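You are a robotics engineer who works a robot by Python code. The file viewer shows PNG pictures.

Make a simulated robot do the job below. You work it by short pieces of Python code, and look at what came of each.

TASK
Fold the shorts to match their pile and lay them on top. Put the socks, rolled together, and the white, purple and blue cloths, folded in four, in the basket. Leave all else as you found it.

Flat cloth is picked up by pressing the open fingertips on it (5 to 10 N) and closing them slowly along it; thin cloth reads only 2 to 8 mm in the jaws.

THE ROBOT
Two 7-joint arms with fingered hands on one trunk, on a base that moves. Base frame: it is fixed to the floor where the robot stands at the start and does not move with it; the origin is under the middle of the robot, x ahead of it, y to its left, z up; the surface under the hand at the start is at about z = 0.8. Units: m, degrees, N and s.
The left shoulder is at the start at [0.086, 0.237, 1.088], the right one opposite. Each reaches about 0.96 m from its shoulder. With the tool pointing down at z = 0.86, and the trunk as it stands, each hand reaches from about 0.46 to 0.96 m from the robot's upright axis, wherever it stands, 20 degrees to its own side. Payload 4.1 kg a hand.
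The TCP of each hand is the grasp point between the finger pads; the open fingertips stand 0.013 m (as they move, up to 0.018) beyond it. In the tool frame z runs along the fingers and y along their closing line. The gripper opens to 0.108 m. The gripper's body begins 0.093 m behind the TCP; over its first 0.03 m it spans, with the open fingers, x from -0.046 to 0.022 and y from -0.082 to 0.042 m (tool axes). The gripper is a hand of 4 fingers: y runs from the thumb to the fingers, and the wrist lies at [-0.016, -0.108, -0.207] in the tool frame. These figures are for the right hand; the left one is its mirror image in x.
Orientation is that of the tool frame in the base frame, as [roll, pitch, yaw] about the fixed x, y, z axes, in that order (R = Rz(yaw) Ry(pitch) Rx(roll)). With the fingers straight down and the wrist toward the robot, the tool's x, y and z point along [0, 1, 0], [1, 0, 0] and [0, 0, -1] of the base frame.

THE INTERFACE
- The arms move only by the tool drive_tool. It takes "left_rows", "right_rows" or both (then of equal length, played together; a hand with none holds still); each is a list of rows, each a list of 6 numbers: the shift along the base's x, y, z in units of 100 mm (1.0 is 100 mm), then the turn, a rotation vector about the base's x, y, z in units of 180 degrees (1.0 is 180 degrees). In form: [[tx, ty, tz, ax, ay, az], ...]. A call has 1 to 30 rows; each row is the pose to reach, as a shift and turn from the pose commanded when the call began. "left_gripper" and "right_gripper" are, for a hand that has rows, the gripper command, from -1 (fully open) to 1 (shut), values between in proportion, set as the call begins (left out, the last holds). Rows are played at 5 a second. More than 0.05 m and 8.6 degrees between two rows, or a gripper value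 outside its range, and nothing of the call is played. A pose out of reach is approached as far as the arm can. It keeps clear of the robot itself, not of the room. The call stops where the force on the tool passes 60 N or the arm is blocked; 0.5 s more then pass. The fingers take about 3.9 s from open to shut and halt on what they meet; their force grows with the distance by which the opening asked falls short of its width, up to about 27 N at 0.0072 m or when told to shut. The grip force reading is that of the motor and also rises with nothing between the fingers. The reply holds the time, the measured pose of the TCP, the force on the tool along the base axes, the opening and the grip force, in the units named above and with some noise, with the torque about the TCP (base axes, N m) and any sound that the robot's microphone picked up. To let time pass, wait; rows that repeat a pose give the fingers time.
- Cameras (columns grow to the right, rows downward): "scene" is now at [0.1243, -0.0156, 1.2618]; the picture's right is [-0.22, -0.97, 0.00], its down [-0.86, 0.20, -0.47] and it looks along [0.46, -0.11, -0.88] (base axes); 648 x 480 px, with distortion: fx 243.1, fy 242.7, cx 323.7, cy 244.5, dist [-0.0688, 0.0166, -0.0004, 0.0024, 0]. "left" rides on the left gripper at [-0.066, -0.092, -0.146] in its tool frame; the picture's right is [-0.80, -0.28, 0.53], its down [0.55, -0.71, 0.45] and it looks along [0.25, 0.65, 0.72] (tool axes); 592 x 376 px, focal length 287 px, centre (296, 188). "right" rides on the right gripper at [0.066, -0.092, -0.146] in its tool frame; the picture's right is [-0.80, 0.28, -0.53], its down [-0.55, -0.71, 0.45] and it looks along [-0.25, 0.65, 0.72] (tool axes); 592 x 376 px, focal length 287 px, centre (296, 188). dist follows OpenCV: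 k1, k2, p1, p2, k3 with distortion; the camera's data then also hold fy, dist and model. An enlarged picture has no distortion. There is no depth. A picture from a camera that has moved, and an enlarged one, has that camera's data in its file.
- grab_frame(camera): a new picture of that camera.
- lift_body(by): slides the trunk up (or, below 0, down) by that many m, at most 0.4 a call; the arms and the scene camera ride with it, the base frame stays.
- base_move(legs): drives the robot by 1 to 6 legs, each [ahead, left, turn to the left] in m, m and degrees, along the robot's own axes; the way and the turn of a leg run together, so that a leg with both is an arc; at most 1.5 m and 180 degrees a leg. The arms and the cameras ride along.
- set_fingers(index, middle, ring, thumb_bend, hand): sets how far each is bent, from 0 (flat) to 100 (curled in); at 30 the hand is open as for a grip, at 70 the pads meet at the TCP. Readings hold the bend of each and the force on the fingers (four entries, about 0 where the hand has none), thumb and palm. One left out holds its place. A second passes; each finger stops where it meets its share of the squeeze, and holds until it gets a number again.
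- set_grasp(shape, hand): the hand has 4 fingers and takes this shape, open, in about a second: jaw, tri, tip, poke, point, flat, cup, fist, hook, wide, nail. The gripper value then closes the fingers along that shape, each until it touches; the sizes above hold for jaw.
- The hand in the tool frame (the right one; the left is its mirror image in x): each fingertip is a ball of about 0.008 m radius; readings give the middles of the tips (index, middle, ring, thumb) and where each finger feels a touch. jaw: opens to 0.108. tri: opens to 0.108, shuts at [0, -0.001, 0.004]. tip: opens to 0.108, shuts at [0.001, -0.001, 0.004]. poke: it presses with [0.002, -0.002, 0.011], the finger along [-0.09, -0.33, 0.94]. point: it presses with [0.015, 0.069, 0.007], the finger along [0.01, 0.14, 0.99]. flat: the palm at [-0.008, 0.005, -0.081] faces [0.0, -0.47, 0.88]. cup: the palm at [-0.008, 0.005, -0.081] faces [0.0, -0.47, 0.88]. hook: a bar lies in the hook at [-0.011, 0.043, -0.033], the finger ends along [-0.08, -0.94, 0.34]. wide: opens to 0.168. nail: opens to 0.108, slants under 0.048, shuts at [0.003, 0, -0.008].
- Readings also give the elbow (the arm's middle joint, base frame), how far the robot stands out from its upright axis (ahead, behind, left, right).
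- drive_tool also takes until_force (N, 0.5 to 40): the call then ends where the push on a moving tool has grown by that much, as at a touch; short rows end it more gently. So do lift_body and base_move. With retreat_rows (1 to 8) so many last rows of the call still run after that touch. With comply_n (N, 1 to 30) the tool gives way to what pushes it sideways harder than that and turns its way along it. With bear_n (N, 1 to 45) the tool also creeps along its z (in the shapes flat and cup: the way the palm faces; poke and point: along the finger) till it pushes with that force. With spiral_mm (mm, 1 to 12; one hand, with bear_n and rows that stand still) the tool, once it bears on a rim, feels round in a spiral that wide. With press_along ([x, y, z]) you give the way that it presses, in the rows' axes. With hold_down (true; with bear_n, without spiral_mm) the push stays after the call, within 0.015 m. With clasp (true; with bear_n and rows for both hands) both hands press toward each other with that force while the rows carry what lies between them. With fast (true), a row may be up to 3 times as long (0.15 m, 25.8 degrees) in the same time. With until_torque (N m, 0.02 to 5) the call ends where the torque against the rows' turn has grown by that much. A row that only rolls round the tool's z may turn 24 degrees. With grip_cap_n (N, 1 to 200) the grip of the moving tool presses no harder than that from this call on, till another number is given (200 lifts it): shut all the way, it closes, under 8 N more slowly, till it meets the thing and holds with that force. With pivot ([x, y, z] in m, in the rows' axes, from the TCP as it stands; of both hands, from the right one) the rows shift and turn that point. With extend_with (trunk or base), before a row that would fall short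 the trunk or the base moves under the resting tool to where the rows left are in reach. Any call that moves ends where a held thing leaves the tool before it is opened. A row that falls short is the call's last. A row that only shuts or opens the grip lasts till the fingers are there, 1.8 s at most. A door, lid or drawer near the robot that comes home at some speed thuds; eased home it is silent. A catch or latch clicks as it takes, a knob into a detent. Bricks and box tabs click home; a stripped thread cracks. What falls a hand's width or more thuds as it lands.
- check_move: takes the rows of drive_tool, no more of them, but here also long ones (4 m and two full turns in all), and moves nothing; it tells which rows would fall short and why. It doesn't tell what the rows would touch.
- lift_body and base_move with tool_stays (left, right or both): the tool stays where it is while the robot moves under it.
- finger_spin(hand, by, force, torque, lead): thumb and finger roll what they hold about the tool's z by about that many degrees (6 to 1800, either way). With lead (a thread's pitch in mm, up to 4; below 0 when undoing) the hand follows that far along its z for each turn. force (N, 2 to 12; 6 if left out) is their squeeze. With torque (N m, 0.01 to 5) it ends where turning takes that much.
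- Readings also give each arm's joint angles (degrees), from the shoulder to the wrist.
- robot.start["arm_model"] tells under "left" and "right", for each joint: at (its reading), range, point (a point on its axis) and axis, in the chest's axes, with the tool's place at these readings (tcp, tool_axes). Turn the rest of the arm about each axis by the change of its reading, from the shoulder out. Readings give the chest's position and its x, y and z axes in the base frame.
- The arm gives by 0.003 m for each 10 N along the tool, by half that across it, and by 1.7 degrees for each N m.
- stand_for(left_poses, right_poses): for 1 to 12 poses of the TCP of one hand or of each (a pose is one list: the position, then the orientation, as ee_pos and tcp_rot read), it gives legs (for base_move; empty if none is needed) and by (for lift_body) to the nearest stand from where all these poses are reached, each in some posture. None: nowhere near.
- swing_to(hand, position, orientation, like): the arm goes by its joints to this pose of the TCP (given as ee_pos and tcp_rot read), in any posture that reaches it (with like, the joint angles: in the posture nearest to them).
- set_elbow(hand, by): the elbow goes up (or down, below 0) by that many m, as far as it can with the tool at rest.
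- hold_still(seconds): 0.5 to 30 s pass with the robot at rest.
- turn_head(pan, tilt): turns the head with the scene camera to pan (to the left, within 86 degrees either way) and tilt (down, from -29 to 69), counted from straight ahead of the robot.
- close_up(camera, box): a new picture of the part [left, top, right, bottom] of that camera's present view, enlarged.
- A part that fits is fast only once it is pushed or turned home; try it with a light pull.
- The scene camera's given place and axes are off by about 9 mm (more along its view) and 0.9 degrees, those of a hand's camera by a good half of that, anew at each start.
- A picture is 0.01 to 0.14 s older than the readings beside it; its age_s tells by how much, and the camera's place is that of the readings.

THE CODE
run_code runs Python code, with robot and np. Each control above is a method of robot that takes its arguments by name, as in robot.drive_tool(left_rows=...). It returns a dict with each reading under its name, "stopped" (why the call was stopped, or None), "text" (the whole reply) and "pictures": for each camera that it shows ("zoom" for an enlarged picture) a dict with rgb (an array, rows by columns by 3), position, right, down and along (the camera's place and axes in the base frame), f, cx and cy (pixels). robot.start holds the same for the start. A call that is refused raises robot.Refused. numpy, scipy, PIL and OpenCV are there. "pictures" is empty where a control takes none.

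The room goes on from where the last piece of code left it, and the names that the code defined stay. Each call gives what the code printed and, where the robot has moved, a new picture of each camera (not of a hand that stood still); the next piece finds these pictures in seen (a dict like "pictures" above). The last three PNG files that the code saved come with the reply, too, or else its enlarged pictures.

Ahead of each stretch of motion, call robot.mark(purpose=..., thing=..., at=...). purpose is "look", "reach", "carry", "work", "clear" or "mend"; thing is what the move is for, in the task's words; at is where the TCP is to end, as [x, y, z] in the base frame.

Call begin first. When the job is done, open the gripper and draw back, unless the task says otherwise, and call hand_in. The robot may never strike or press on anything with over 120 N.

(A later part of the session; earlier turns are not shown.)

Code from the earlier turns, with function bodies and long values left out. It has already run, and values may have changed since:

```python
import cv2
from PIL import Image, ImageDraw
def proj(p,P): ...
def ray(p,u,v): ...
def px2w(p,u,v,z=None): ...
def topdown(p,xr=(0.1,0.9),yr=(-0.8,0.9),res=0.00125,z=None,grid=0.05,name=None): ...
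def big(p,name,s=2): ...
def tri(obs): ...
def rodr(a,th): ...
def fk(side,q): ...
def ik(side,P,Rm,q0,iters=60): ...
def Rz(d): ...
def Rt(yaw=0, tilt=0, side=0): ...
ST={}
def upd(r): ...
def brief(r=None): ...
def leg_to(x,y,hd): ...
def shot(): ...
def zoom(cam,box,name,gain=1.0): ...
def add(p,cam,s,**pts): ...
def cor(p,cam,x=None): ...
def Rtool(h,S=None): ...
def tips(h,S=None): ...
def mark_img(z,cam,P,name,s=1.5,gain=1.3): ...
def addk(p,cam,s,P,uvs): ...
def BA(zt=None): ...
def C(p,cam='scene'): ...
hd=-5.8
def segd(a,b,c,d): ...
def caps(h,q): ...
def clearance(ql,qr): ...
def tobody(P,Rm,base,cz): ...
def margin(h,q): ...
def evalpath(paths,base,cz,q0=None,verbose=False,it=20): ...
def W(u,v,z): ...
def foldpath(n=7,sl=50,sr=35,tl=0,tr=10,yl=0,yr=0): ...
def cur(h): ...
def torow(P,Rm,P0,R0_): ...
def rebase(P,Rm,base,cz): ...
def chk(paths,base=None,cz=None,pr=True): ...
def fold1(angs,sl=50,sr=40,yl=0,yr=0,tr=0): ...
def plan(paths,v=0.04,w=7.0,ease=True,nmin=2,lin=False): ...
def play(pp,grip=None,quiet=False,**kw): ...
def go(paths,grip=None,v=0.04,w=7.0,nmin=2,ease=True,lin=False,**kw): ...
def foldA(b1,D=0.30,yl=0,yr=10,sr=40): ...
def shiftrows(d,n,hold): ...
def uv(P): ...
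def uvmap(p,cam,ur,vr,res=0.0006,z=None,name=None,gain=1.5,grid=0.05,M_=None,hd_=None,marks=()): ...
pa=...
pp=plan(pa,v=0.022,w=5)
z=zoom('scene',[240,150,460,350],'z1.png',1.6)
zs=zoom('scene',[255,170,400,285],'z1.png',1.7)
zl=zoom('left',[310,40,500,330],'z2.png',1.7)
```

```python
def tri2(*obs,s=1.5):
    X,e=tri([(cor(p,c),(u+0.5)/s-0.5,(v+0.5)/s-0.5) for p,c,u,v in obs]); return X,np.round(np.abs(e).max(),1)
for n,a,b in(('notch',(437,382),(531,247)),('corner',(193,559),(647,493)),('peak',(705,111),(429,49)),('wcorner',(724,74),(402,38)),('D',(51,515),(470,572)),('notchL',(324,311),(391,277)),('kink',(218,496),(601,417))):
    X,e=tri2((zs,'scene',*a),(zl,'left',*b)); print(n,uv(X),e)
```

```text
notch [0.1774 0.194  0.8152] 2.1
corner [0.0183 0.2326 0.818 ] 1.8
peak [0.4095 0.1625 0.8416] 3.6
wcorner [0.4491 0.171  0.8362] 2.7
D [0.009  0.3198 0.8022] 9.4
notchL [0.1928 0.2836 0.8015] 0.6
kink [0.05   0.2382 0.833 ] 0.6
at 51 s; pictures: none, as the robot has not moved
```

```python
RLs=Rt(hd-12,0,-9); RRs=Rt(hd-10,0,0)
tipL=np.array([[-0.0093,0.0612,0.0037],[0.0096,0.0619,0.004],[0.0283,0.0629,0.0],[0.0067,-0.061,0.0015]]); tipR=tipL*[-1,1,1]
print(np.round((tipL@RLs.T)@Rz(hd),4)); print(np.round((tipR@RRs.T)@Rz(hd),4))
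RLs=Rt(hd-12,1.3,-9); RRs=Rt(hd-10,1.1,0)
print(np.round((tipL@RLs.T)[:,2],4),np.round((tipR@RRs.T)[:,2],4))
pa1={'left':[(W(0.08,0.22,0.89),Rt(hd-9,1,-14)),(W(0.092,0.165,0.845),RLs),(W(0.092,0.163,0.8205),RLs)],'right':[(W(0.34,0.15,0.90),Rt(hd,1,-5)),(W(0.312,0.122,0.85),RRs),(W(0.312,0.12,0.8195),RRs)]}
pa2={'left':[(W(0.085,0.34,0.8195),RLs),(W(0.085,0.38,0.87),RLs)],'right':[(W(0.322,0.29,0.8185),RRs),(W(0.33,0.32,0.87),RRs)]}
pa={h:pa1[h]+pa2[h] for h in pa1}
chk(pa); print(evalpath(pa,ST['robot x, y, heading'],1.282,verbose=True))
```

```text
[[ 0.0578 -0.0223 -0.0022]
 [ 0.0624 -0.0042 -0.0055]
 [ 0.0673  0.0143 -0.0044]
 [-0.0583  0.0189 -0.0025]]
[[ 0.0619 -0.0015 -0.0037]
 [ 0.0593 -0.0202 -0.004 ]
 [ 0.057  -0.0388  0.    ]
 [-0.0612  0.004  -0.0015]]
[-0.0008 -0.0041 -0.003  -0.0039] [-0.0025 -0.0028  0.0012 -0.0027]
every row is in reach
0  l e0.000 [ 43  37 -60 111  57 -55  21] elb z1.07 r e0.000 [ 55  43 -73  99  34 -99 113] elb z1.15 cl 0.13
1  l e0.000 [ 41  30 -66 109  43 -55  24] elb z1.04 r e0.000 [  49   42  -75  102   30 -101  128] elb z1.11 cl 0.09
2  l e0.000 [ 39  29 -67 107  42 -52  22] elb z1.03 r e0.000 [ 46  40 -74  98  26 -99 127] elb z1.09 cl 0.09
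3  l e0.000 [ 48  39 -65  90  73 -43  -5] elb z1.10 r e0.000 [ 59  16 -74  55  31 -87 116] elb z1.10 cl 0.10
4  l e0.000 [ 52  42 -61  89  80 -48 -10] elb z1.13 r e0.000 [ 64  13 -71  51  33 -88 112] elb z1.13 cl 0.11
(np.float64(0.0), np.float64(0.09), 14)
at 51 s; pictures: scene
```

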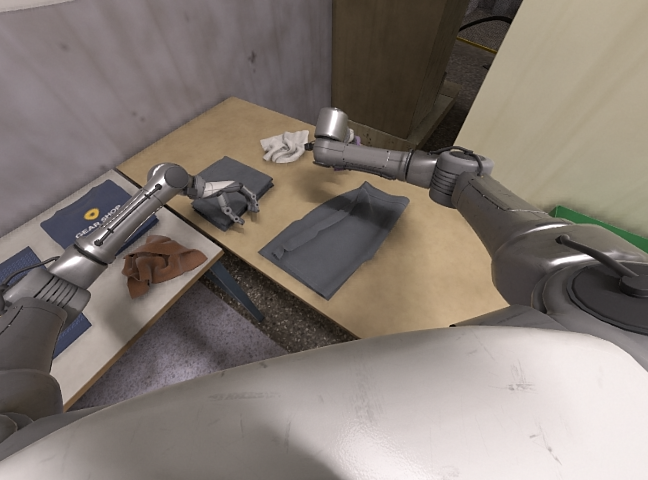

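```python
robot.mark(purpose='mend',thing='shorts',at=W(0.085,0.34,0.82).round(3).tolist())
go(pa1,grip={'left':0.108,'right':0.108},v=0.025)
print(tips('left')[:,2],tips('right')[:,2])
a=robot.grab_frame(camera='left')['pictures']['left']['rgb']; b=robot.grab_frame(camera='right')['pictures']['right']['rgb']
Image.fromarray(np.clip(np.hstack([a*1.3,b*2.2]),0,255).astype(np.uint8)).save('h.png')
if max(ST['left_contact_force'][2],ST['right_contact_force'][2])<4:
    go({h:pa2[h][:1] for h in pa2},v=0.014)
    z=zoom('scene',[240,150,460,350],'z1.png',1.6)
```

```text
t 54.4 stop=None base [-0.1058, 0.059, 41.6] chest z 1.282
 left p[0.3108, 0.3574, 0.8213] r[178.8, 9.2, 72.0] F[0.2, 1.1, 0.6] w0.1057 g0.1 ff[0.0, 0.0, 0.0, 0.0, 0.0, 0.1] q[36, 27, -64, 108, 41, -56, 20]
 right p[0.5262, 0.2941, 0.8193] r[178.8, 0.0, 74.6] F[-0.7, -1.1, 0.9] w0.1040 g0.0 ff[0.1, 0.0, 0.0, 0.1, 0.0, 0.0] q[35, 33, -56, 96, 11, -104, 112]
[0.81981936 0.81685742 0.81785846 0.81767703] [0.81708244 0.81697409 0.82009435 0.81611455]
t 58.6 stop=None base [-0.1058, 0.059, 41.6] chest z 1.281
 left p[0.3211, 0.5354, 0.8186] r[178.8, 9.2, 72.0] F[-0.9, -0.4, -0.5] w0.1057 g0.1 ff[0.1, 0.1, 0.1, 0.0, 0.0, 0.0] q[44, 37, -59, 91, 70, -48, -6]
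 right p[0.553, 0.4616, 0.8175] r[178.9, -0.3, 74.0] F[1.0, 0.2, 0.6] w0.1040 g0.1 ff[0.0, 0.1, 0.0, 0.0, 0.0, 0.0] q[53, 13, -60, 56, 16, -90, 109]
at 59 s; pictures: scene, right, left, h.png, z1.png
```

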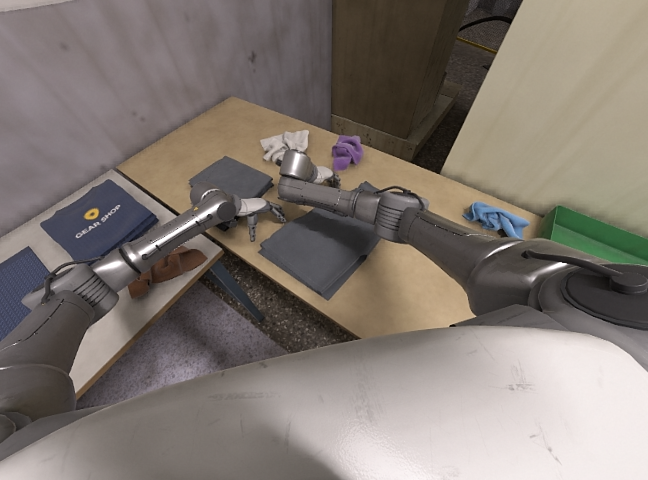

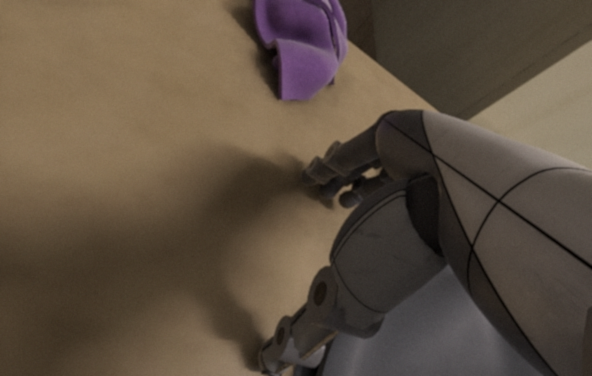

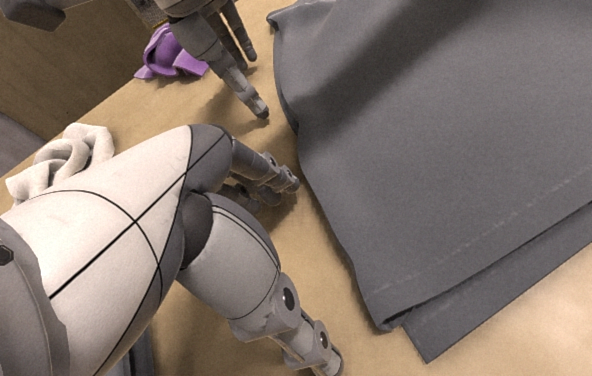

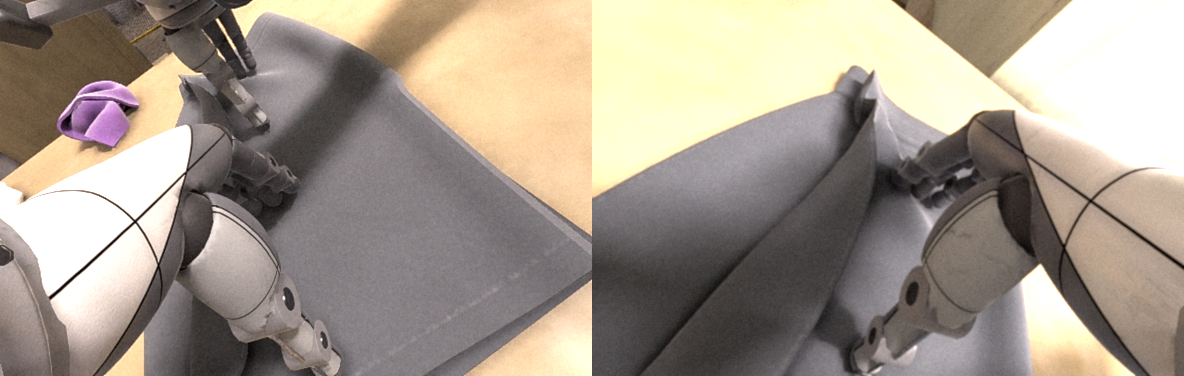

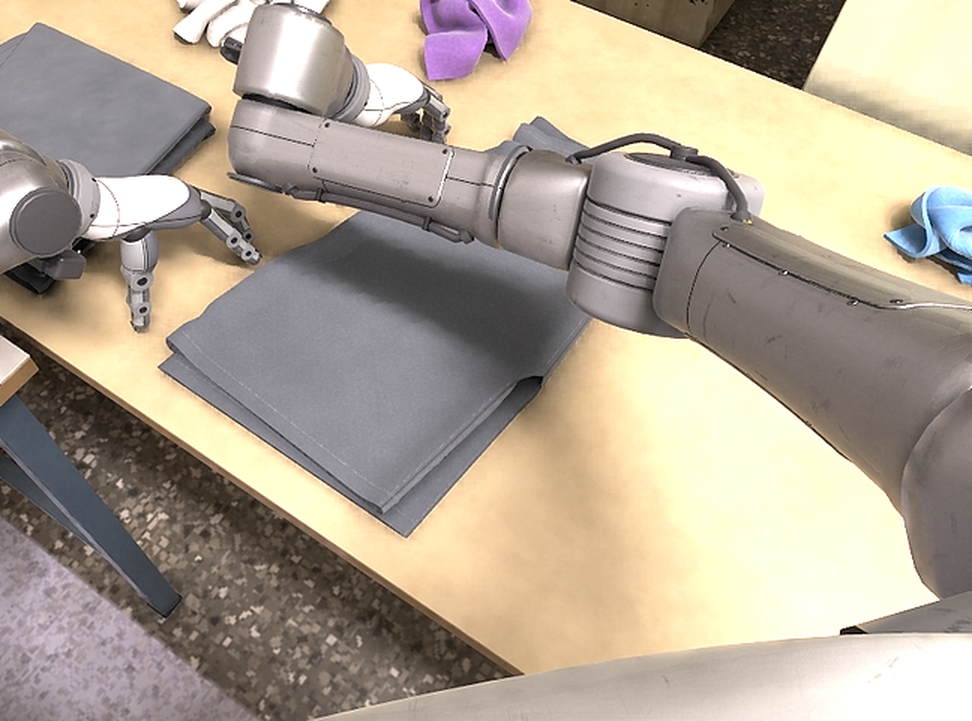

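```python
robot.mark(purpose='clear',thing='shorts',at=W(0.2,0.40,0.98).round(3).tolist())
pa={'left':[(W(0.09,0.36,0.87),Rt(hd-10,1,-7)),(W(0.17,0.37,0.99),Rt(hd,0,0))],'right':[(W(0.335,0.29,0.88),RRs),(W(0.46,0.10,0.99),Rt(hd+5,0,0))]}
pp=plan(pa,v=0.04)
if 'every' in chk(pp): play(pp,grip={'left':0.04,'right':0.04})
z=zoom('scene',[240,150,460,350],'z1.png',1.6)
uvmap(z,'scene',(-0.06,0.55),(-0.1,0.4),name='m1.png');
```

```text
every row is in reach
t 61.7 stop=None base [-0.1058, 0.059, 41.6] chest z 1.282
 left p[0.4099, 0.5556, 0.9905] r[179.9, 0.0, 84.5] F[-1.4, 0.9, -0.6] w0.0411 g0.1 ff[0.1, 0.0, 0.1, 0.0, 0.0, 0.0] q[60, 35, -57, 95, 57, -62, 20]
 right p[0.6706, 0.258, 0.9908] r[-179.9, 0.0, 89.3] F[1.3, 0.9, 0.5] w0.0401 g0.0 ff[0.0, 0.1, 0.0, 0.1, 0.0, 0.0] q[44, 50, -43, 99, 29, -95, 85]
at 62 s; pictures: scene, right, left, z1.png, m1.png
```

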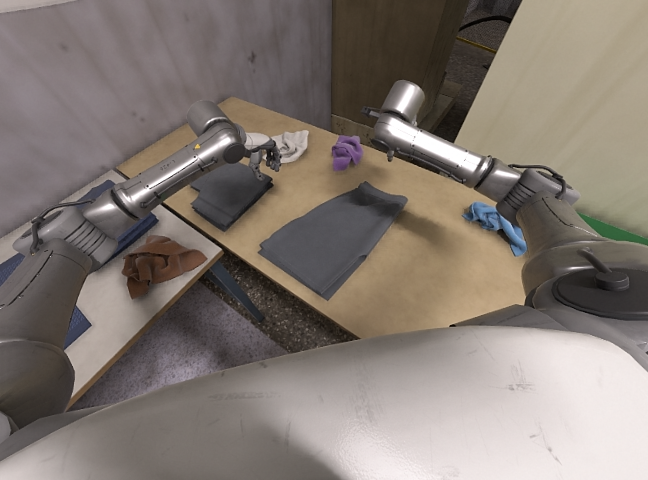

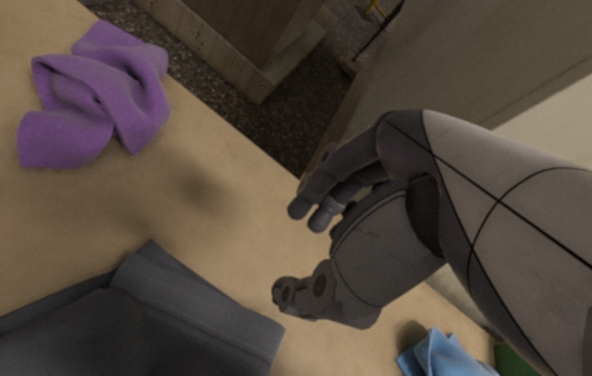

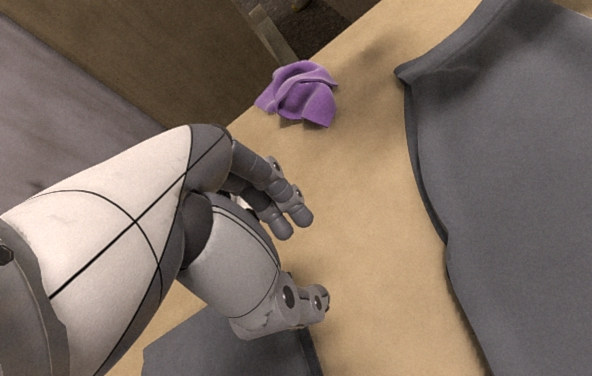

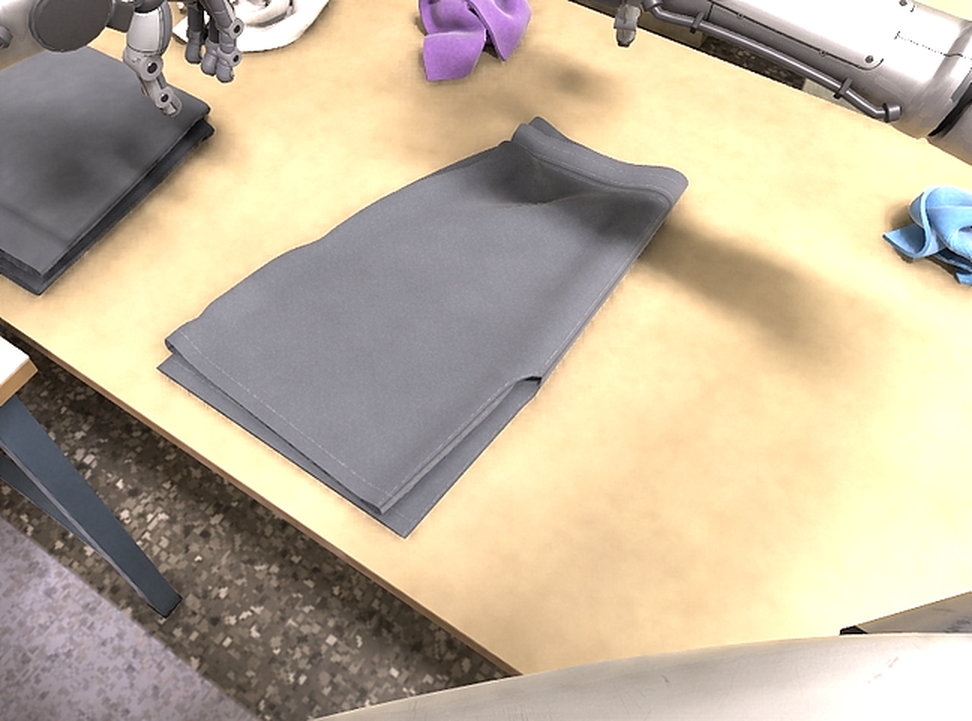

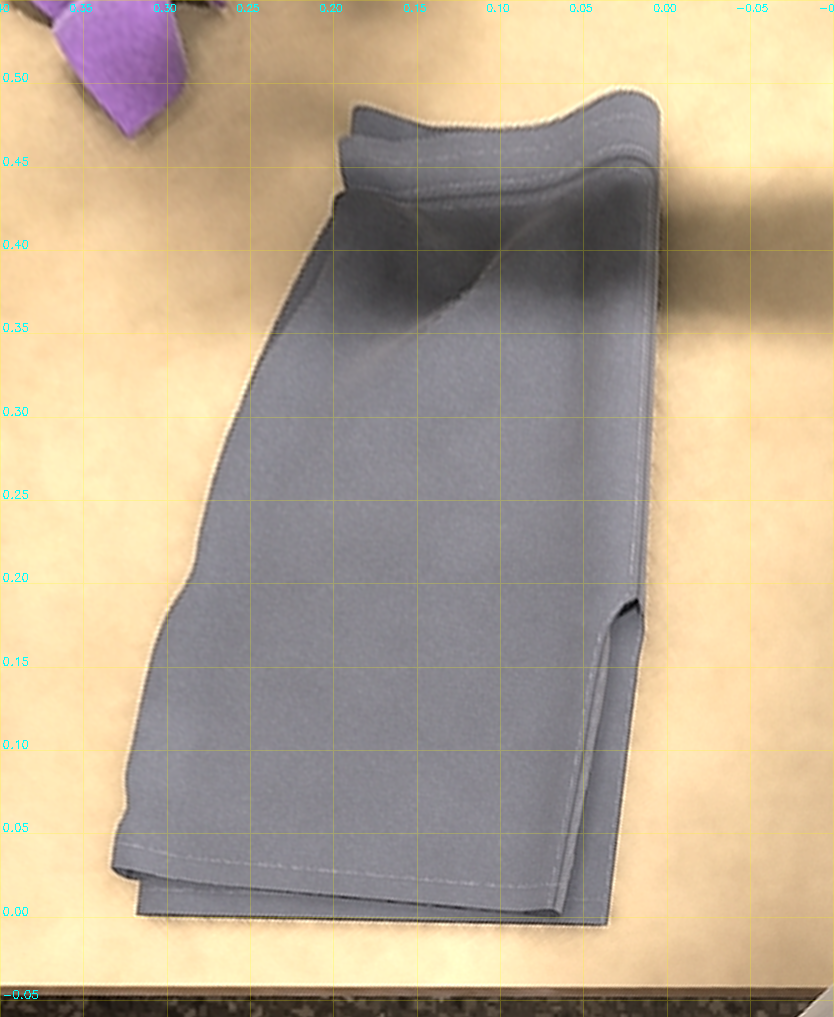

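```python
zs=zoom('scene',[335,165,420,230],'z1.png',1.9)
zr=zoom('right',[80,220,310,376],'z2.png',3.0)
def Rw(yaw,flip): # yaw about z (relative to shorts), then flip about v so that fingers point ahead
    return Rz(hd)@rodr(np.array([0,1.,0]),np.radians(-flip))@Rt(yaw)
def slay(yl=-10,yr=80,fl=45):
    dv=0.478
    seq=[(0.10,1.31,40),(0.2,1.2,40),(0.29,1.10,40),(0.17,1.02,42),(0.02,0.85,fl),(-0.05,0.87,fl),(-0.05,0.95,30)]
    return {'left':[(W(u,0.158+dv,z),Rw(yl,f)) for u,z,f in seq],'right':[(W(u+0.01,0.04+dv,z),Rw(yr,f)) for u,z,f in seq]}
def sgrab(yl=-10,yr=80):
    seq=[(0.458,0.9,0),(0.458,0.816,0),(0.41,1.0,15),(0.3,1.18,30),(0.18,1.32,40)]
    return {'left':[(W(u,0.158,z),Rw(yl,f)) for u,z,f in seq],'right':[(W(u,0.03,z),Rw(yr,f)) for u,z,f in seq]}
for nm,fp,bxs,bys,bhs in(('grab',sgrab(),(-0.06,-0.1,-0.14),(0.1,0.2,0.28),(0,10,20,30)),('lay',slay(),(-0.06,-0.12,-0.18),(0.2,0.28),(20,30,40,50))):
    out=[(tuple(map(float,evalpath(fp,(bx,by,bh),1.282,it=14))),(bx,by,bh)) for bx in bxs for by in bys for bh in bhs]
    out.sort(key=lambda o:(round(o[0][0],2),-o[0][2])); print(nm)
    for o in out[:8]: print(o)
```

```text
grab
((0.014, 0.023, 2.0), (-0.14, 0.2, 10))
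((0.031, 0.023, 2.0), (-0.06, 0.28, 30))
((0.03, 0.015, 2.0), (-0.1, 0.1, 20))
((0.029, 0.027, 2.0), (-0.14, 0.28, 0))
((0.042, 0.015, 2.0), (-0.1, 0.28, 0))
((0.035, 0.024, 2.0), (-0.14, 0.2, 0))
((0.052, 0.008, 2.0), (-0.1, 0.2, 10))
((0.057, 0.009, 2.0), (-0.06, 0.1, 20))
lay
((0.0, 0.018, 22.0), (-0.18, 0.28, 30))
((0.0, 0.018, 22.0), (-0.18, 0.28, 40))
((0.0, 0.018, 17.0), (-0.12, 0.2, 40))
((0.0, 0.018, 16.0), (-0.06, 0.2, 50))
((0.0, 0.018, 16.0), (-0.12, 0.28, 30))
((0.0, 0.018, 16.0), (-0.12, 0.28, 40))
((0.0, 0.018, 12.0), (-0.06, 0.28, 40))
((0.0, 0.018, 11.0), (-0.06, 0.2, 40))
at 62 s; pictures: z1.png, z2.png
```

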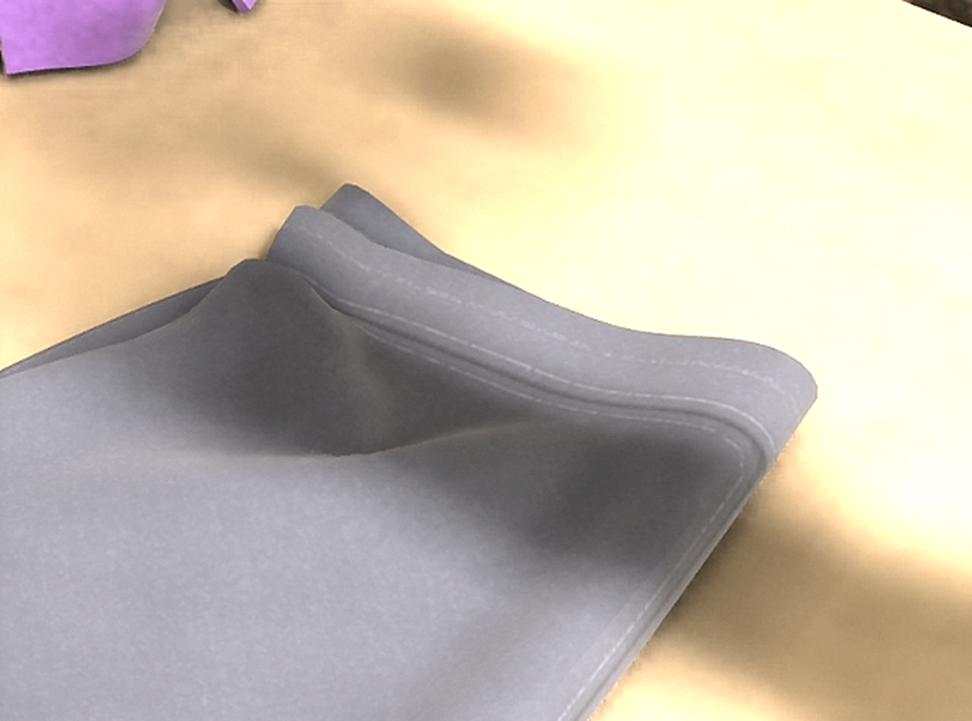

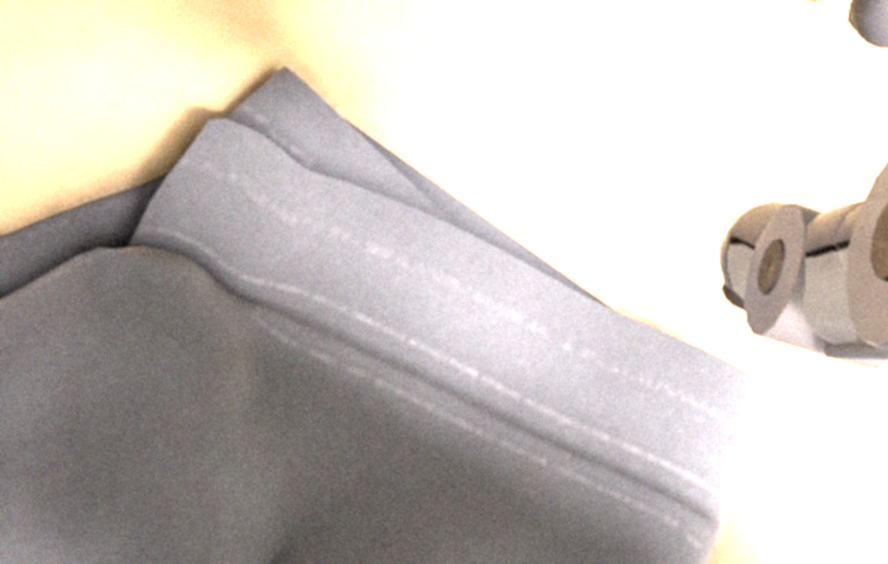

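```python
for n,a,b in(('bot',(346,184),(285,68)),('top',(298,206),(210,119)),('ridge',(246,260),(105,247)),('kink',(388,246),(310,167))):
    X,e=tri2((zs,'scene',*a),(zr,'right',*b)); print(n,uv(X),e)
def sgrab(yl=-10,yr=80):
    seq=[(0.458,0.9,0),(0.458,0.816,0),(0.43,1.0,15),(0.38,1.18,30),(0.33,1.32,40)]
    return {'left':[(W(u,0.158+0.1*(z>1.1)+0.1*(z>1.3),z),Rw(yl,f)) for u,z,f in seq],'right':[(W(u,0.03+0.1*(z>1.1)+0.1*(z>1.3),z),Rw(yr,f)) for u,z,f in seq]}
fp=sgrab()
out=[(tuple(map(float,evalpath(fp,(bx,by,bh),1.282,it=14))),(bx,by,bh)) for bx in(-0.04,-0.07,-0.1) for by in(0.15,0.22,0.29) for bh in(10,20,30)]
out.sort(key=lambda o:(round(o[0][0],2),-o[0][2]))
for o in out[:12]: print(o, tuple(map(float,evalpath(slay(),o[1],1.282,it=14))))
```

```text
bot [0.4744 0.1841 0.8147] 3.2
top [0.4499 0.1899 0.8205] 2.3
ridge [0.4107 0.188  0.8276] 0.5
kink [0.4571 0.1593 0.8118] 7.8
((0.0, 0.028, 27.0), (-0.1, 0.15, 10)) (0.255, 0.018, 2.0)
((0.0, 0.028, 23.0), (-0.07, 0.15, 20)) (0.258, 0.018, 2.0)
((0.0, 0.028, 23.0), (-0.1, 0.22, 10)) (0.182, 0.018, 2.0)
((0.0, 0.028, 21.0), (-0.07, 0.15, 10)) (0.295, 0.018, 2.0)
((0.0, 0.028, 21.0), (-0.1, 0.29, 10)) (0.072, 0.018, 2.0)
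((0.0, 0.028, 20.0), (-0.1, 0.15, 20)) (0.147, 0.018, 2.0)
((0.0, 0.028, 18.0), (-0.04, 0.15, 20)) (0.217, 0.018, 2.0)
((0.0, 0.028, 17.0), (-0.04, 0.15, 10)) (0.368, 0.018, 2.0)
((0.0, 0.028, 17.0), (-0.07, 0.22, 10)) (0.138, 0.018, 2.0)
((0.0, 0.028, 16.0), (-0.07, 0.22, 20)) (0.107, 0.018, 2.0)
((0.0, 0.028, 15.0), (-0.07, 0.29, 10)) (0.106, 0.018, 2.0)
((0.0, 0.028, 12.0), (-0.04, 0.22, 10)) (0.206, 0.018, 2.0)
at 62 s; pictures: none, as the robot has not moved
```

```python
GL=W(0.454,0.155,0.87); GR=W(0.453,0.022,0.87); RL=Rw(-10,0); RR=Rw(80,0)
robot.mark(purpose='reach',thing='shorts',at=W(0.454,0.155,0.817).round(3).tolist())
brief(robot.base_move(legs=[leg_to(-0.09,0.18,20)]))
pa={'left':[(W(0.44,0.175,0.93),Rw(-12,0)),(GL,RL)],'right':[(W(0.47,-0.02,0.93),Rw(55,0)),(GR,RR)]}
pp=plan(pa,v=0.035)
if 'every' in chk(pp): play(pp,grip={'left':0.035,'right':0.044})
```

```text
t 63.9 stop=None base [-0.0888, 0.1834, 20.1] chest z 1.282
 left p[0.5681, 0.457, 0.9907] r[179.9, 0.0, 63.3] F[-0.4, 0.7, -1.6] w0.0411 g0.1 ff[0.1, 0.0, 0.0, 0.0, 0.1, 0.0] q[60, 35, -57, 95, 57, -62, 20]
 right p[0.7039, 0.0855, 0.9906] r[-179.9, 0.0, 68.1] F[0.8, 0.6, 0.8] w0.0401 g0.2 ff[0.0, 0.0, 0.1, 0.0, 0.0, 0.1] q[44, 50, -43, 99, 29, -95, 85]
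every row is in reach
t 67.6 stop=None base [-0.0888, 0.1834, 20.1] chest z 1.283
 left p[0.6704, 0.3138, 0.8697] r[-179.8, 0.0, 74.1] F[0.7, 0.0, 0.3] w0.0320 g0.0 ff[0.0, 0.0, 0.1, 0.0, 0.1, 0.1] q[64, 3, -64, 52, 43, -49, 28]
 right p[0.6558, 0.1815, 0.8707] r[179.9, -0.2, 163.9] F[0.6, -0.1, 2.4] w0.0435 g0.1 ff[0.1, 0.0, 0.0, 0.1, 0.1, 0.1] q[46, 52, -53, 88, 79, -48, -19]
at 68 s; pictures: scene, right, left
```

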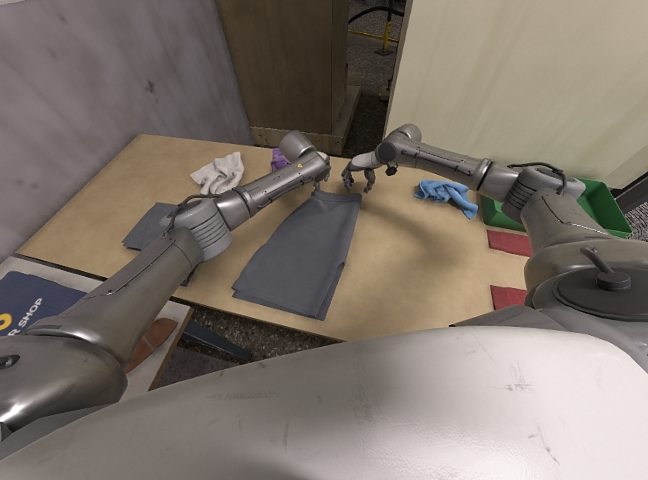

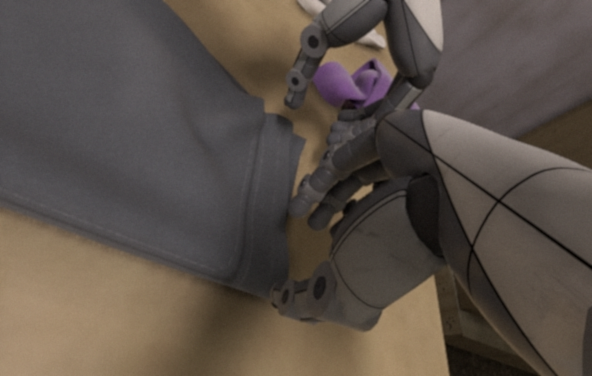

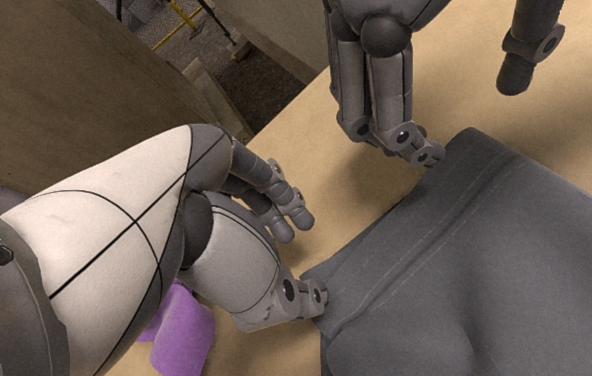

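```python
def landing(h,P,Rm,z=None):
    T=np.array(P)+np.array(ST[h+'_fingertips'])@Rm.T
    if z is not None: T[:,2]=z
    return T
def overlay(p,cam,pts,name=None,s=1.5,gain=1.5):
    a=cv2.resize(np.clip(p['rgb']*float(gain),0,255).astype(np.uint8),None,fx=s,fy=s,interpolation=cv2.INTER_CUBIC); q=cor(p,cam)
    for i,X in enumerate(pts):
        u,v=(proj(q,X)+0.5)*s-0.5; rad=0.008*q['f']*s/max(0.02,(X-q['position'])@q['along'])
        cv2.circle(a,(int(round(u)),int(round(v))),max(2,int(round(rad))),(255,0,0) if i%4==3 else (0,255,0),1)
    if name: Image.fromarray(a).save(name)
    return a
T=np.vstack([landing('left',GL,RL,0.808),landing('right',GR,RR,0.808)])
overlay(seen['left'],'left',T,'o1.png',2,1.5); overlay(seen['right'],'right',T,'o2.png',2,2.4)
z=zoom('scene',[290,160,390,235],None); overlay(z,'scene',T,'o3.png',1.5,1.7);
```

```text
at 68 s; pictures: o1.png, o2.png, o3.png
```

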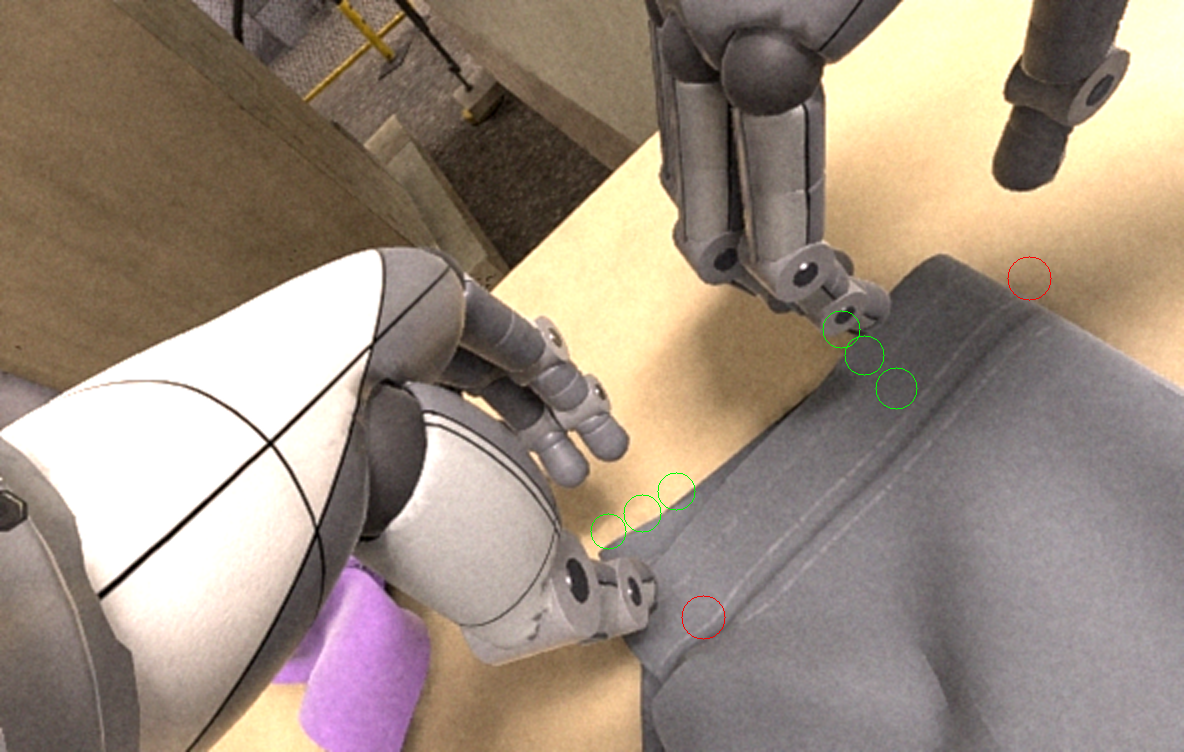

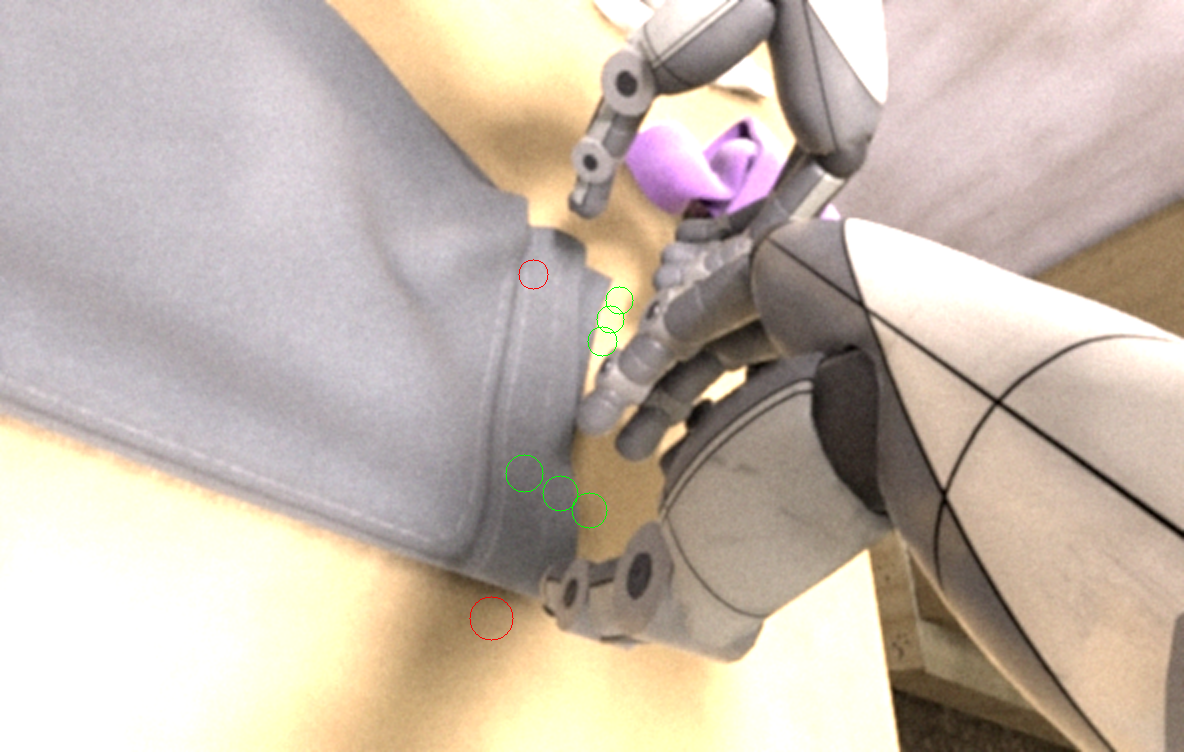

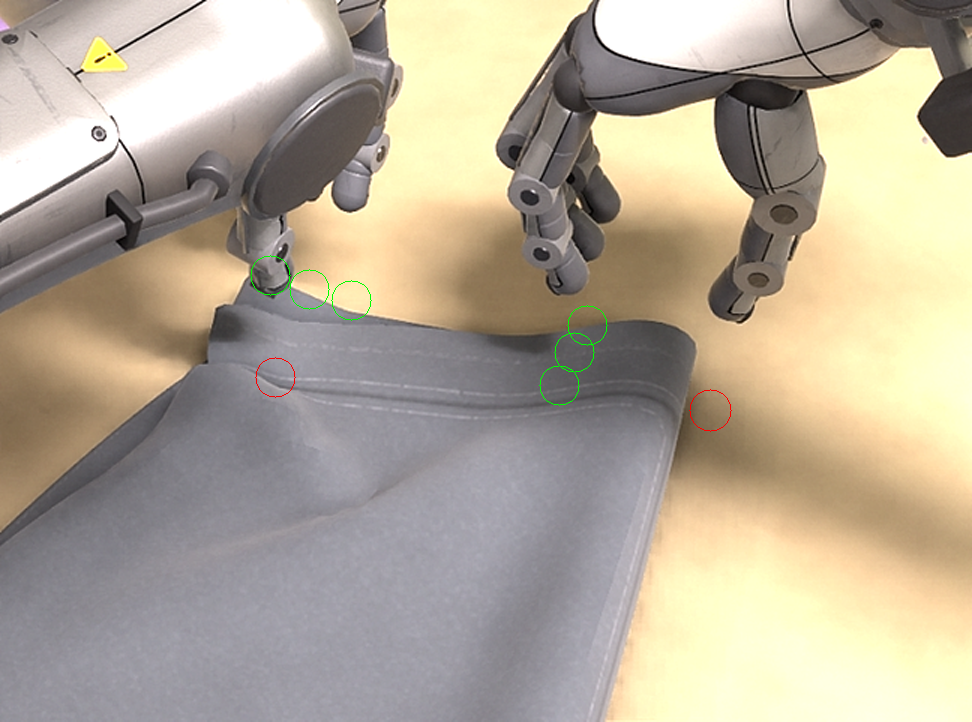

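```python
RL=Rt(hd-10,-4); RR=Rt(hd+82,3)
GL=W(0.454,0.155,0.823); GR=W(0.454,0.025,0.823)
go({'left':[(GL,RL)],'right':[(GR,RR)]},v=0.018,quiet=True)
z6=[[0]*6]*8
r=robot.drive_tool(left_rows=z6,right_rows=z6,bear_n=7); brief(r)
print(tips('left')[:,2],tips('right')[:,2])
dl=-0.012*RL[:,1]*[1,1,0]; dr=0.014*RR[:,1]*[1,1,0]
r=robot.drive_tool(left_rows=shiftrows(dl,6,6),right_rows=shiftrows(dr,8,4),left_gripper=1,right_gripper=1,bear_n=7); brief(r)
zoom('left',[200,150,460,340],'z1.png',1.6); zoom('right',[180,80,400,340],'z2.png',2.5); zoom('scene',[290,160,390,235],'z3.png',1.7);
```

```text
t 72.1 stop=None base [-0.0888, 0.1834, 20.1] chest z 1.282
 left p[0.6695, 0.3142, 0.8151] r[-176.3, -0.2, 74.0] F[-1.5, 1.4, 7.2] w0.0313 g1.8 ff[0.0, 0.1, 0.0, 0.0, 0.0, 0.0] q[68, -5, -71, 32, 56, -41, 20]
 right p[0.6578, 0.1853, 0.8155] r[176.7, 0.2, 166.7] F[0.7, 0.6, 6.2] w0.0432 g0.2 ff[0.1, 0.0, 0.0, 0.0, 0.0, 0.1] q[43, 48, -54, 80, 84, -43, -32]
[0.81107348 0.81002294 0.81334829 0.81491834] [0.81213143 0.81285972 0.81680873 0.81115981]
t 75.2 stop=None base [-0.0888, 0.1834, 20.1] chest z 1.282
 left p[0.6572, 0.3167, 0.8168] r[-176.5, -0.1, 74.0] F[1.3, -2.0, 7.3] w0.0034 g27.2 ff[0.0, 0.1, 0.0, 0.0, 0.0, 0.1] q[65, 0, -71, 43, 49, -44, 26]
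 right p[0.6603, 0.1998, 0.8159] r[176.8, 0.2, 166.8] F[0.4, -0.7, 6.9] w0.0027 g26.8 ff[0.1, 0.0, 0.0, 0.0, 0.1, 0.0] q[44, 46, -54, 79, 84, -43, -31]
at 75 s; pictures: scene, right, left, z1.png, z2.png, z3.png
```

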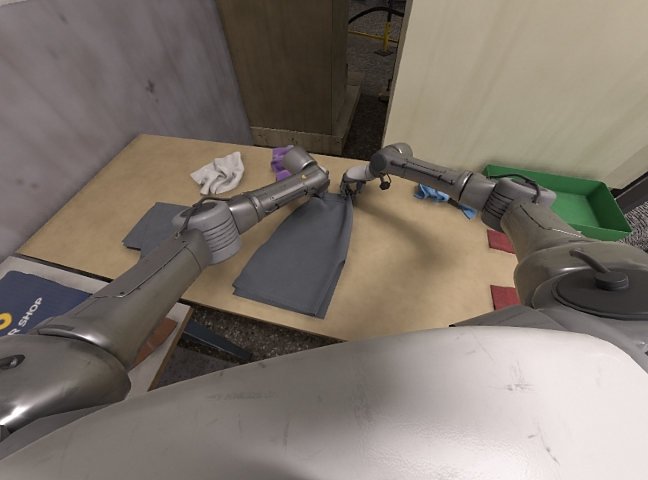

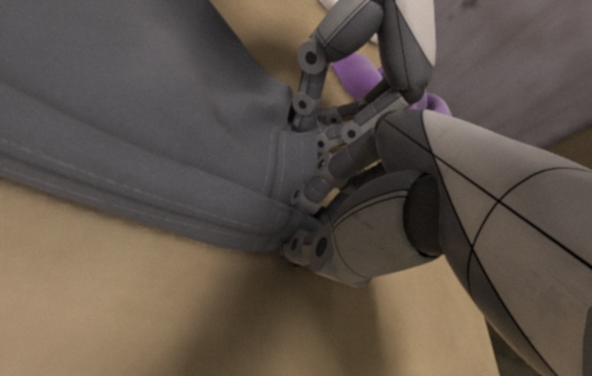

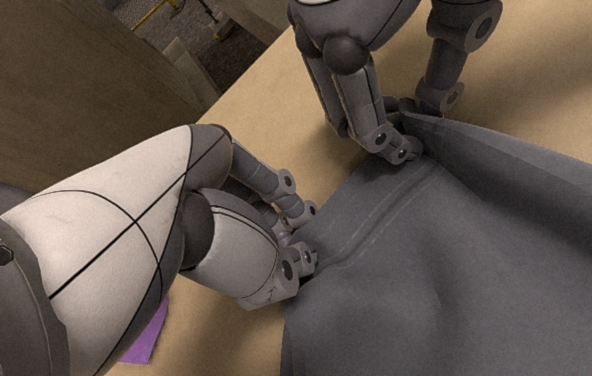

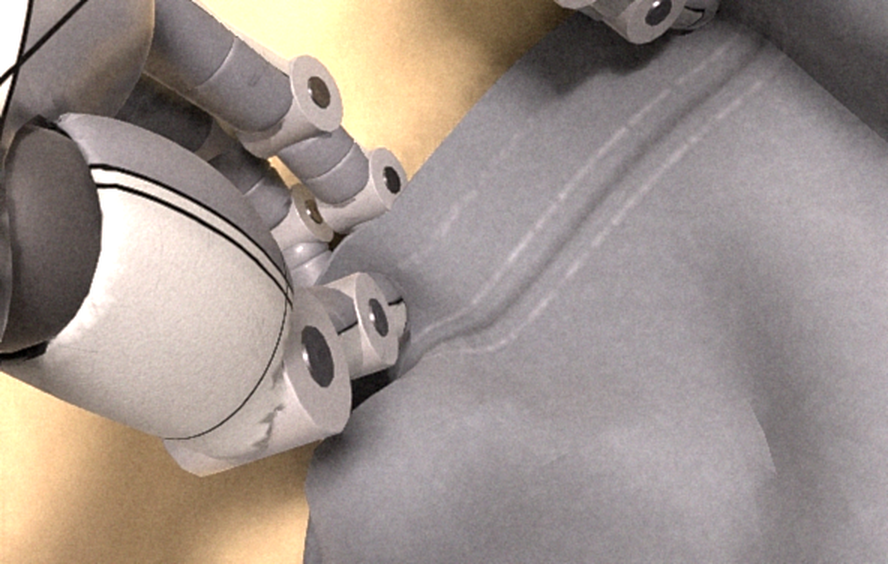

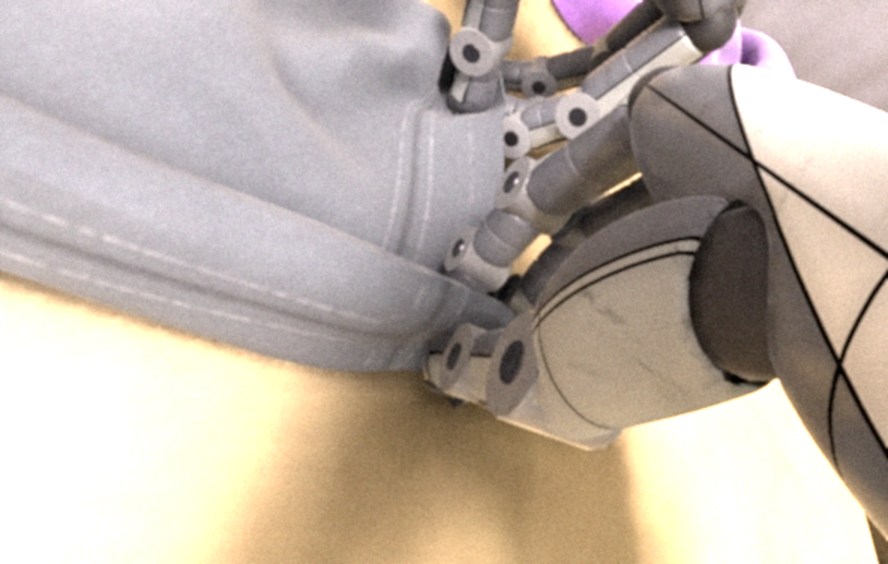

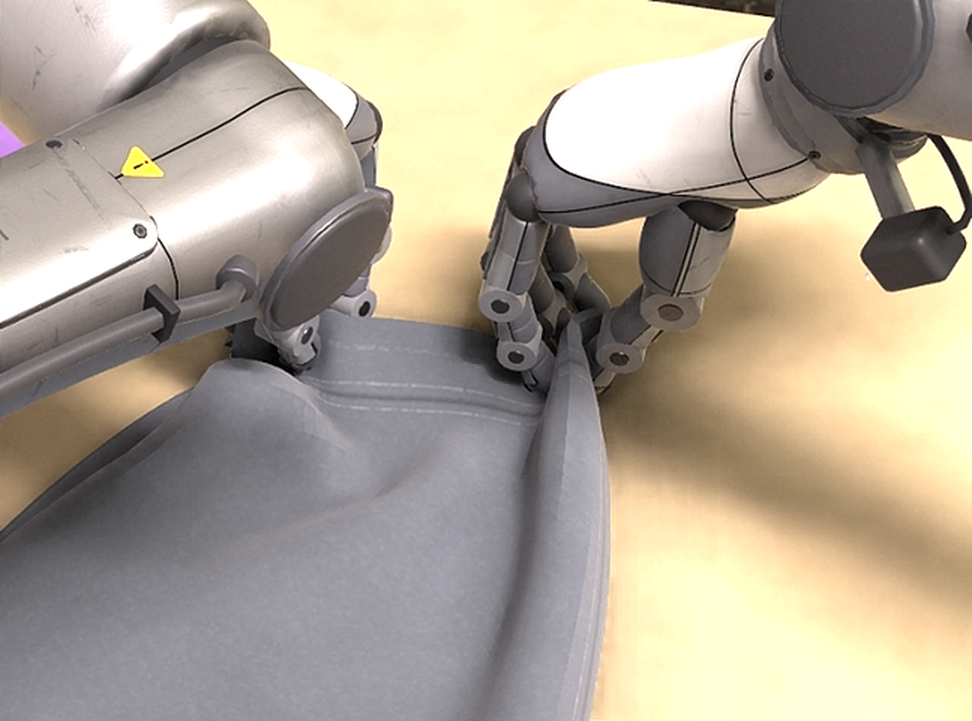

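```python
def RR_(tilt,psi,yaw=84): return Rt(hd+yaw,tilt)@Rz(-psi)
print(uv(ST['left_ee_pos']),uv(ST['right_ee_pos']))
B1=tuple(ST['robot x, y, heading'])
def full(B2,tl=55,yaw=84,pe=140):
    dv=0.478
    L=[(W(0.43,0.155,0.88),Rt(hd-10,0),B1),(W(0.40,0.16,1.02),Rt(hd-10,5),B1),(W(0.36,0.22,1.18),Rt(hd-12,12),B1),(W(0.33,0.30,1.32),Rt(hd-20,20),B1)]
    R=[(W(0.44,0.037,0.878),RR_(15,10),B1),(W(0.405,0.04,1.01),RR_(40,40),B1),(W(0.36,0.10,1.165),RR_(tl,60),B1),(W(0.33,0.18,1.305),RR_(tl,70,yaw-10),B1)]
    for u,z,f,ps in [(0.10,1.31,20,70),(0.2,1.2,15,70),(0.29,1.10,10,75),(0.17,1.02,30,105),(0.03,0.855,45,pe),(-0.04,0.875,45,pe),(-0.04,0.95,30,pe-20)]:
        L.append((W(u,0.155+dv,z),Rw(-8,f),B2)); R.append((W(u,0.036+dv,z),RR_(tl,ps,yaw),B2))
    return {'left':L,'right':R}
for B2 in[(-0.12,0.28,35),(-0.06,0.28,35),(-0.08,0.28,25)]:
    f=full(B2); print(B2); chk(f)
f=full((-0.08,0.28,30))
print(evalpath({h:[rebase(P,Rm,b,ST['chest position'][2]) for P,Rm,b in f[h]] for h in f},ST['robot x, y, heading'],ST['chest position'][2],verbose=True))
```

```text
[0.4406 0.1564 0.8168] [0.4555 0.0404 0.8159]
(-0.12, 0.28, 35)
every row is in reach
(-0.06, 0.28, 35)
every row is in reach
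(-0.08, 0.28, 25)
every row is in reach
0  l e0.000 [ 65  10 -71  63  43 -50  37] elb z1.13 r e0.000 [ 37  46 -36  83  95 -53 -52] elb z1.09 cl 0.03
1  l e0.000 [ 69  22 -66  88  42 -62  46] elb z1.18 r e0.000 [ 34  45 -14  88 114 -73 -87] elb z1.08 cl 0.04
2  l e0.000 [ 76  38 -59 104  53 -65  46] elb z1.26 r e0.000 [ 41  41  -6  98 116 -78 -91] elb z1.10 cl 0.05
3  l e0.000 [ 81  52 -49 104  74 -58  28] elb z1.33 r e0.000 [ 58  41 -13 105 105 -70 -73] elb z1.18 cl 0.05
4  l e0.000 [ 67  78 -38 114  92 -54  11] elb z1.34 r e0.000 [ 69  27 -34 113  79 -55 -47] elb z1.21 cl 0.04
5  l e0.000 [ 68  62 -49 102  79 -53  11] elb z1.28 r e0.000 [ 59  30 -34 102  91 -53 -73] elb z1.15 cl 0.04
6  l e0.000 [ 69  45 -56  81  76 -51   4] elb z1.24 r e0.000 [  56   26  -29   81  100  -62 -102] elb z1.12 cl 0.04
7  l e0.000 [ 39  59 -48 107  51 -23  14] elb z1.15 r e0.000 [  55   25  -46   96   86  -62 -108] elb z1.11 cl 0.04
8  l e0.000 [ 11  59 -48  98  39  17   5] elb z1.07 r e0.000 [  55   16  -76   97   58  -56 -111] elb z1.08 cl 0.04
9  l e0.000 [  2  67 -44 105  39  21   6] elb z1.11 r e0.000 [ 57  12 -81 103  52 -57 -98] elb z1.08 cl 0.04
10  l e0.000 [  5  79 -38 120  43  -2  15] elb z1.19 r e0.000 [ 57  16 -73 110  56 -54 -84] elb z1.09 cl 0.04
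(np.float64(0.0), np.float64(0.026), 24)
at 75 s; pictures: scene
```

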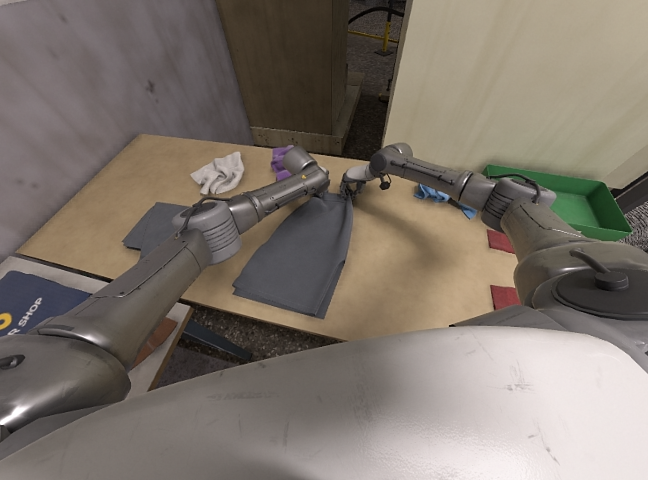

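```python
robot.mark(purpose='carry',thing='shorts',at=W(0.03,0.633,0.855).round(3).tolist())
pa={'left':[(W(0.43,0.156,0.87),Rt(hd-10,0)),(W(0.38,0.157,1.02),Rt(hd-10,5))],
    'right':[(W(0.443,0.038,0.872),RR_(15,10)),(W(0.385,0.038,1.028),RR_(42,45))]}
go(pa,v=0.025,w=6)
zoom('scene',[220,120,440,330],'z1.png',1.7);
```

```text
t 78.8 stop=None base [-0.0888, 0.1834, 20.1] chest z 1.283
 left p[0.5974, 0.3248, 1.0156] r[175.6, 0.0, 74.6] F[-0.2, -1.4, -0.3] w0.0000 g26.8 ff[0.1, 0.0, 0.0, 0.0, 0.0, 0.0] q[65, 21, -62, 93, 39, -67, 46]
 right p[0.5911, 0.2035, 1.0254] r[147.8, 28.0, -155.6] F[-0.8, 0.7, -0.4] w0.0024 g27.2 ff[0.0, 0.0, 0.0, 0.0, 0.1, 0.0] q[35, 54, -23, 93, 125, -65, -93]
at 79 s; pictures: scene, right, left, z1.png
```

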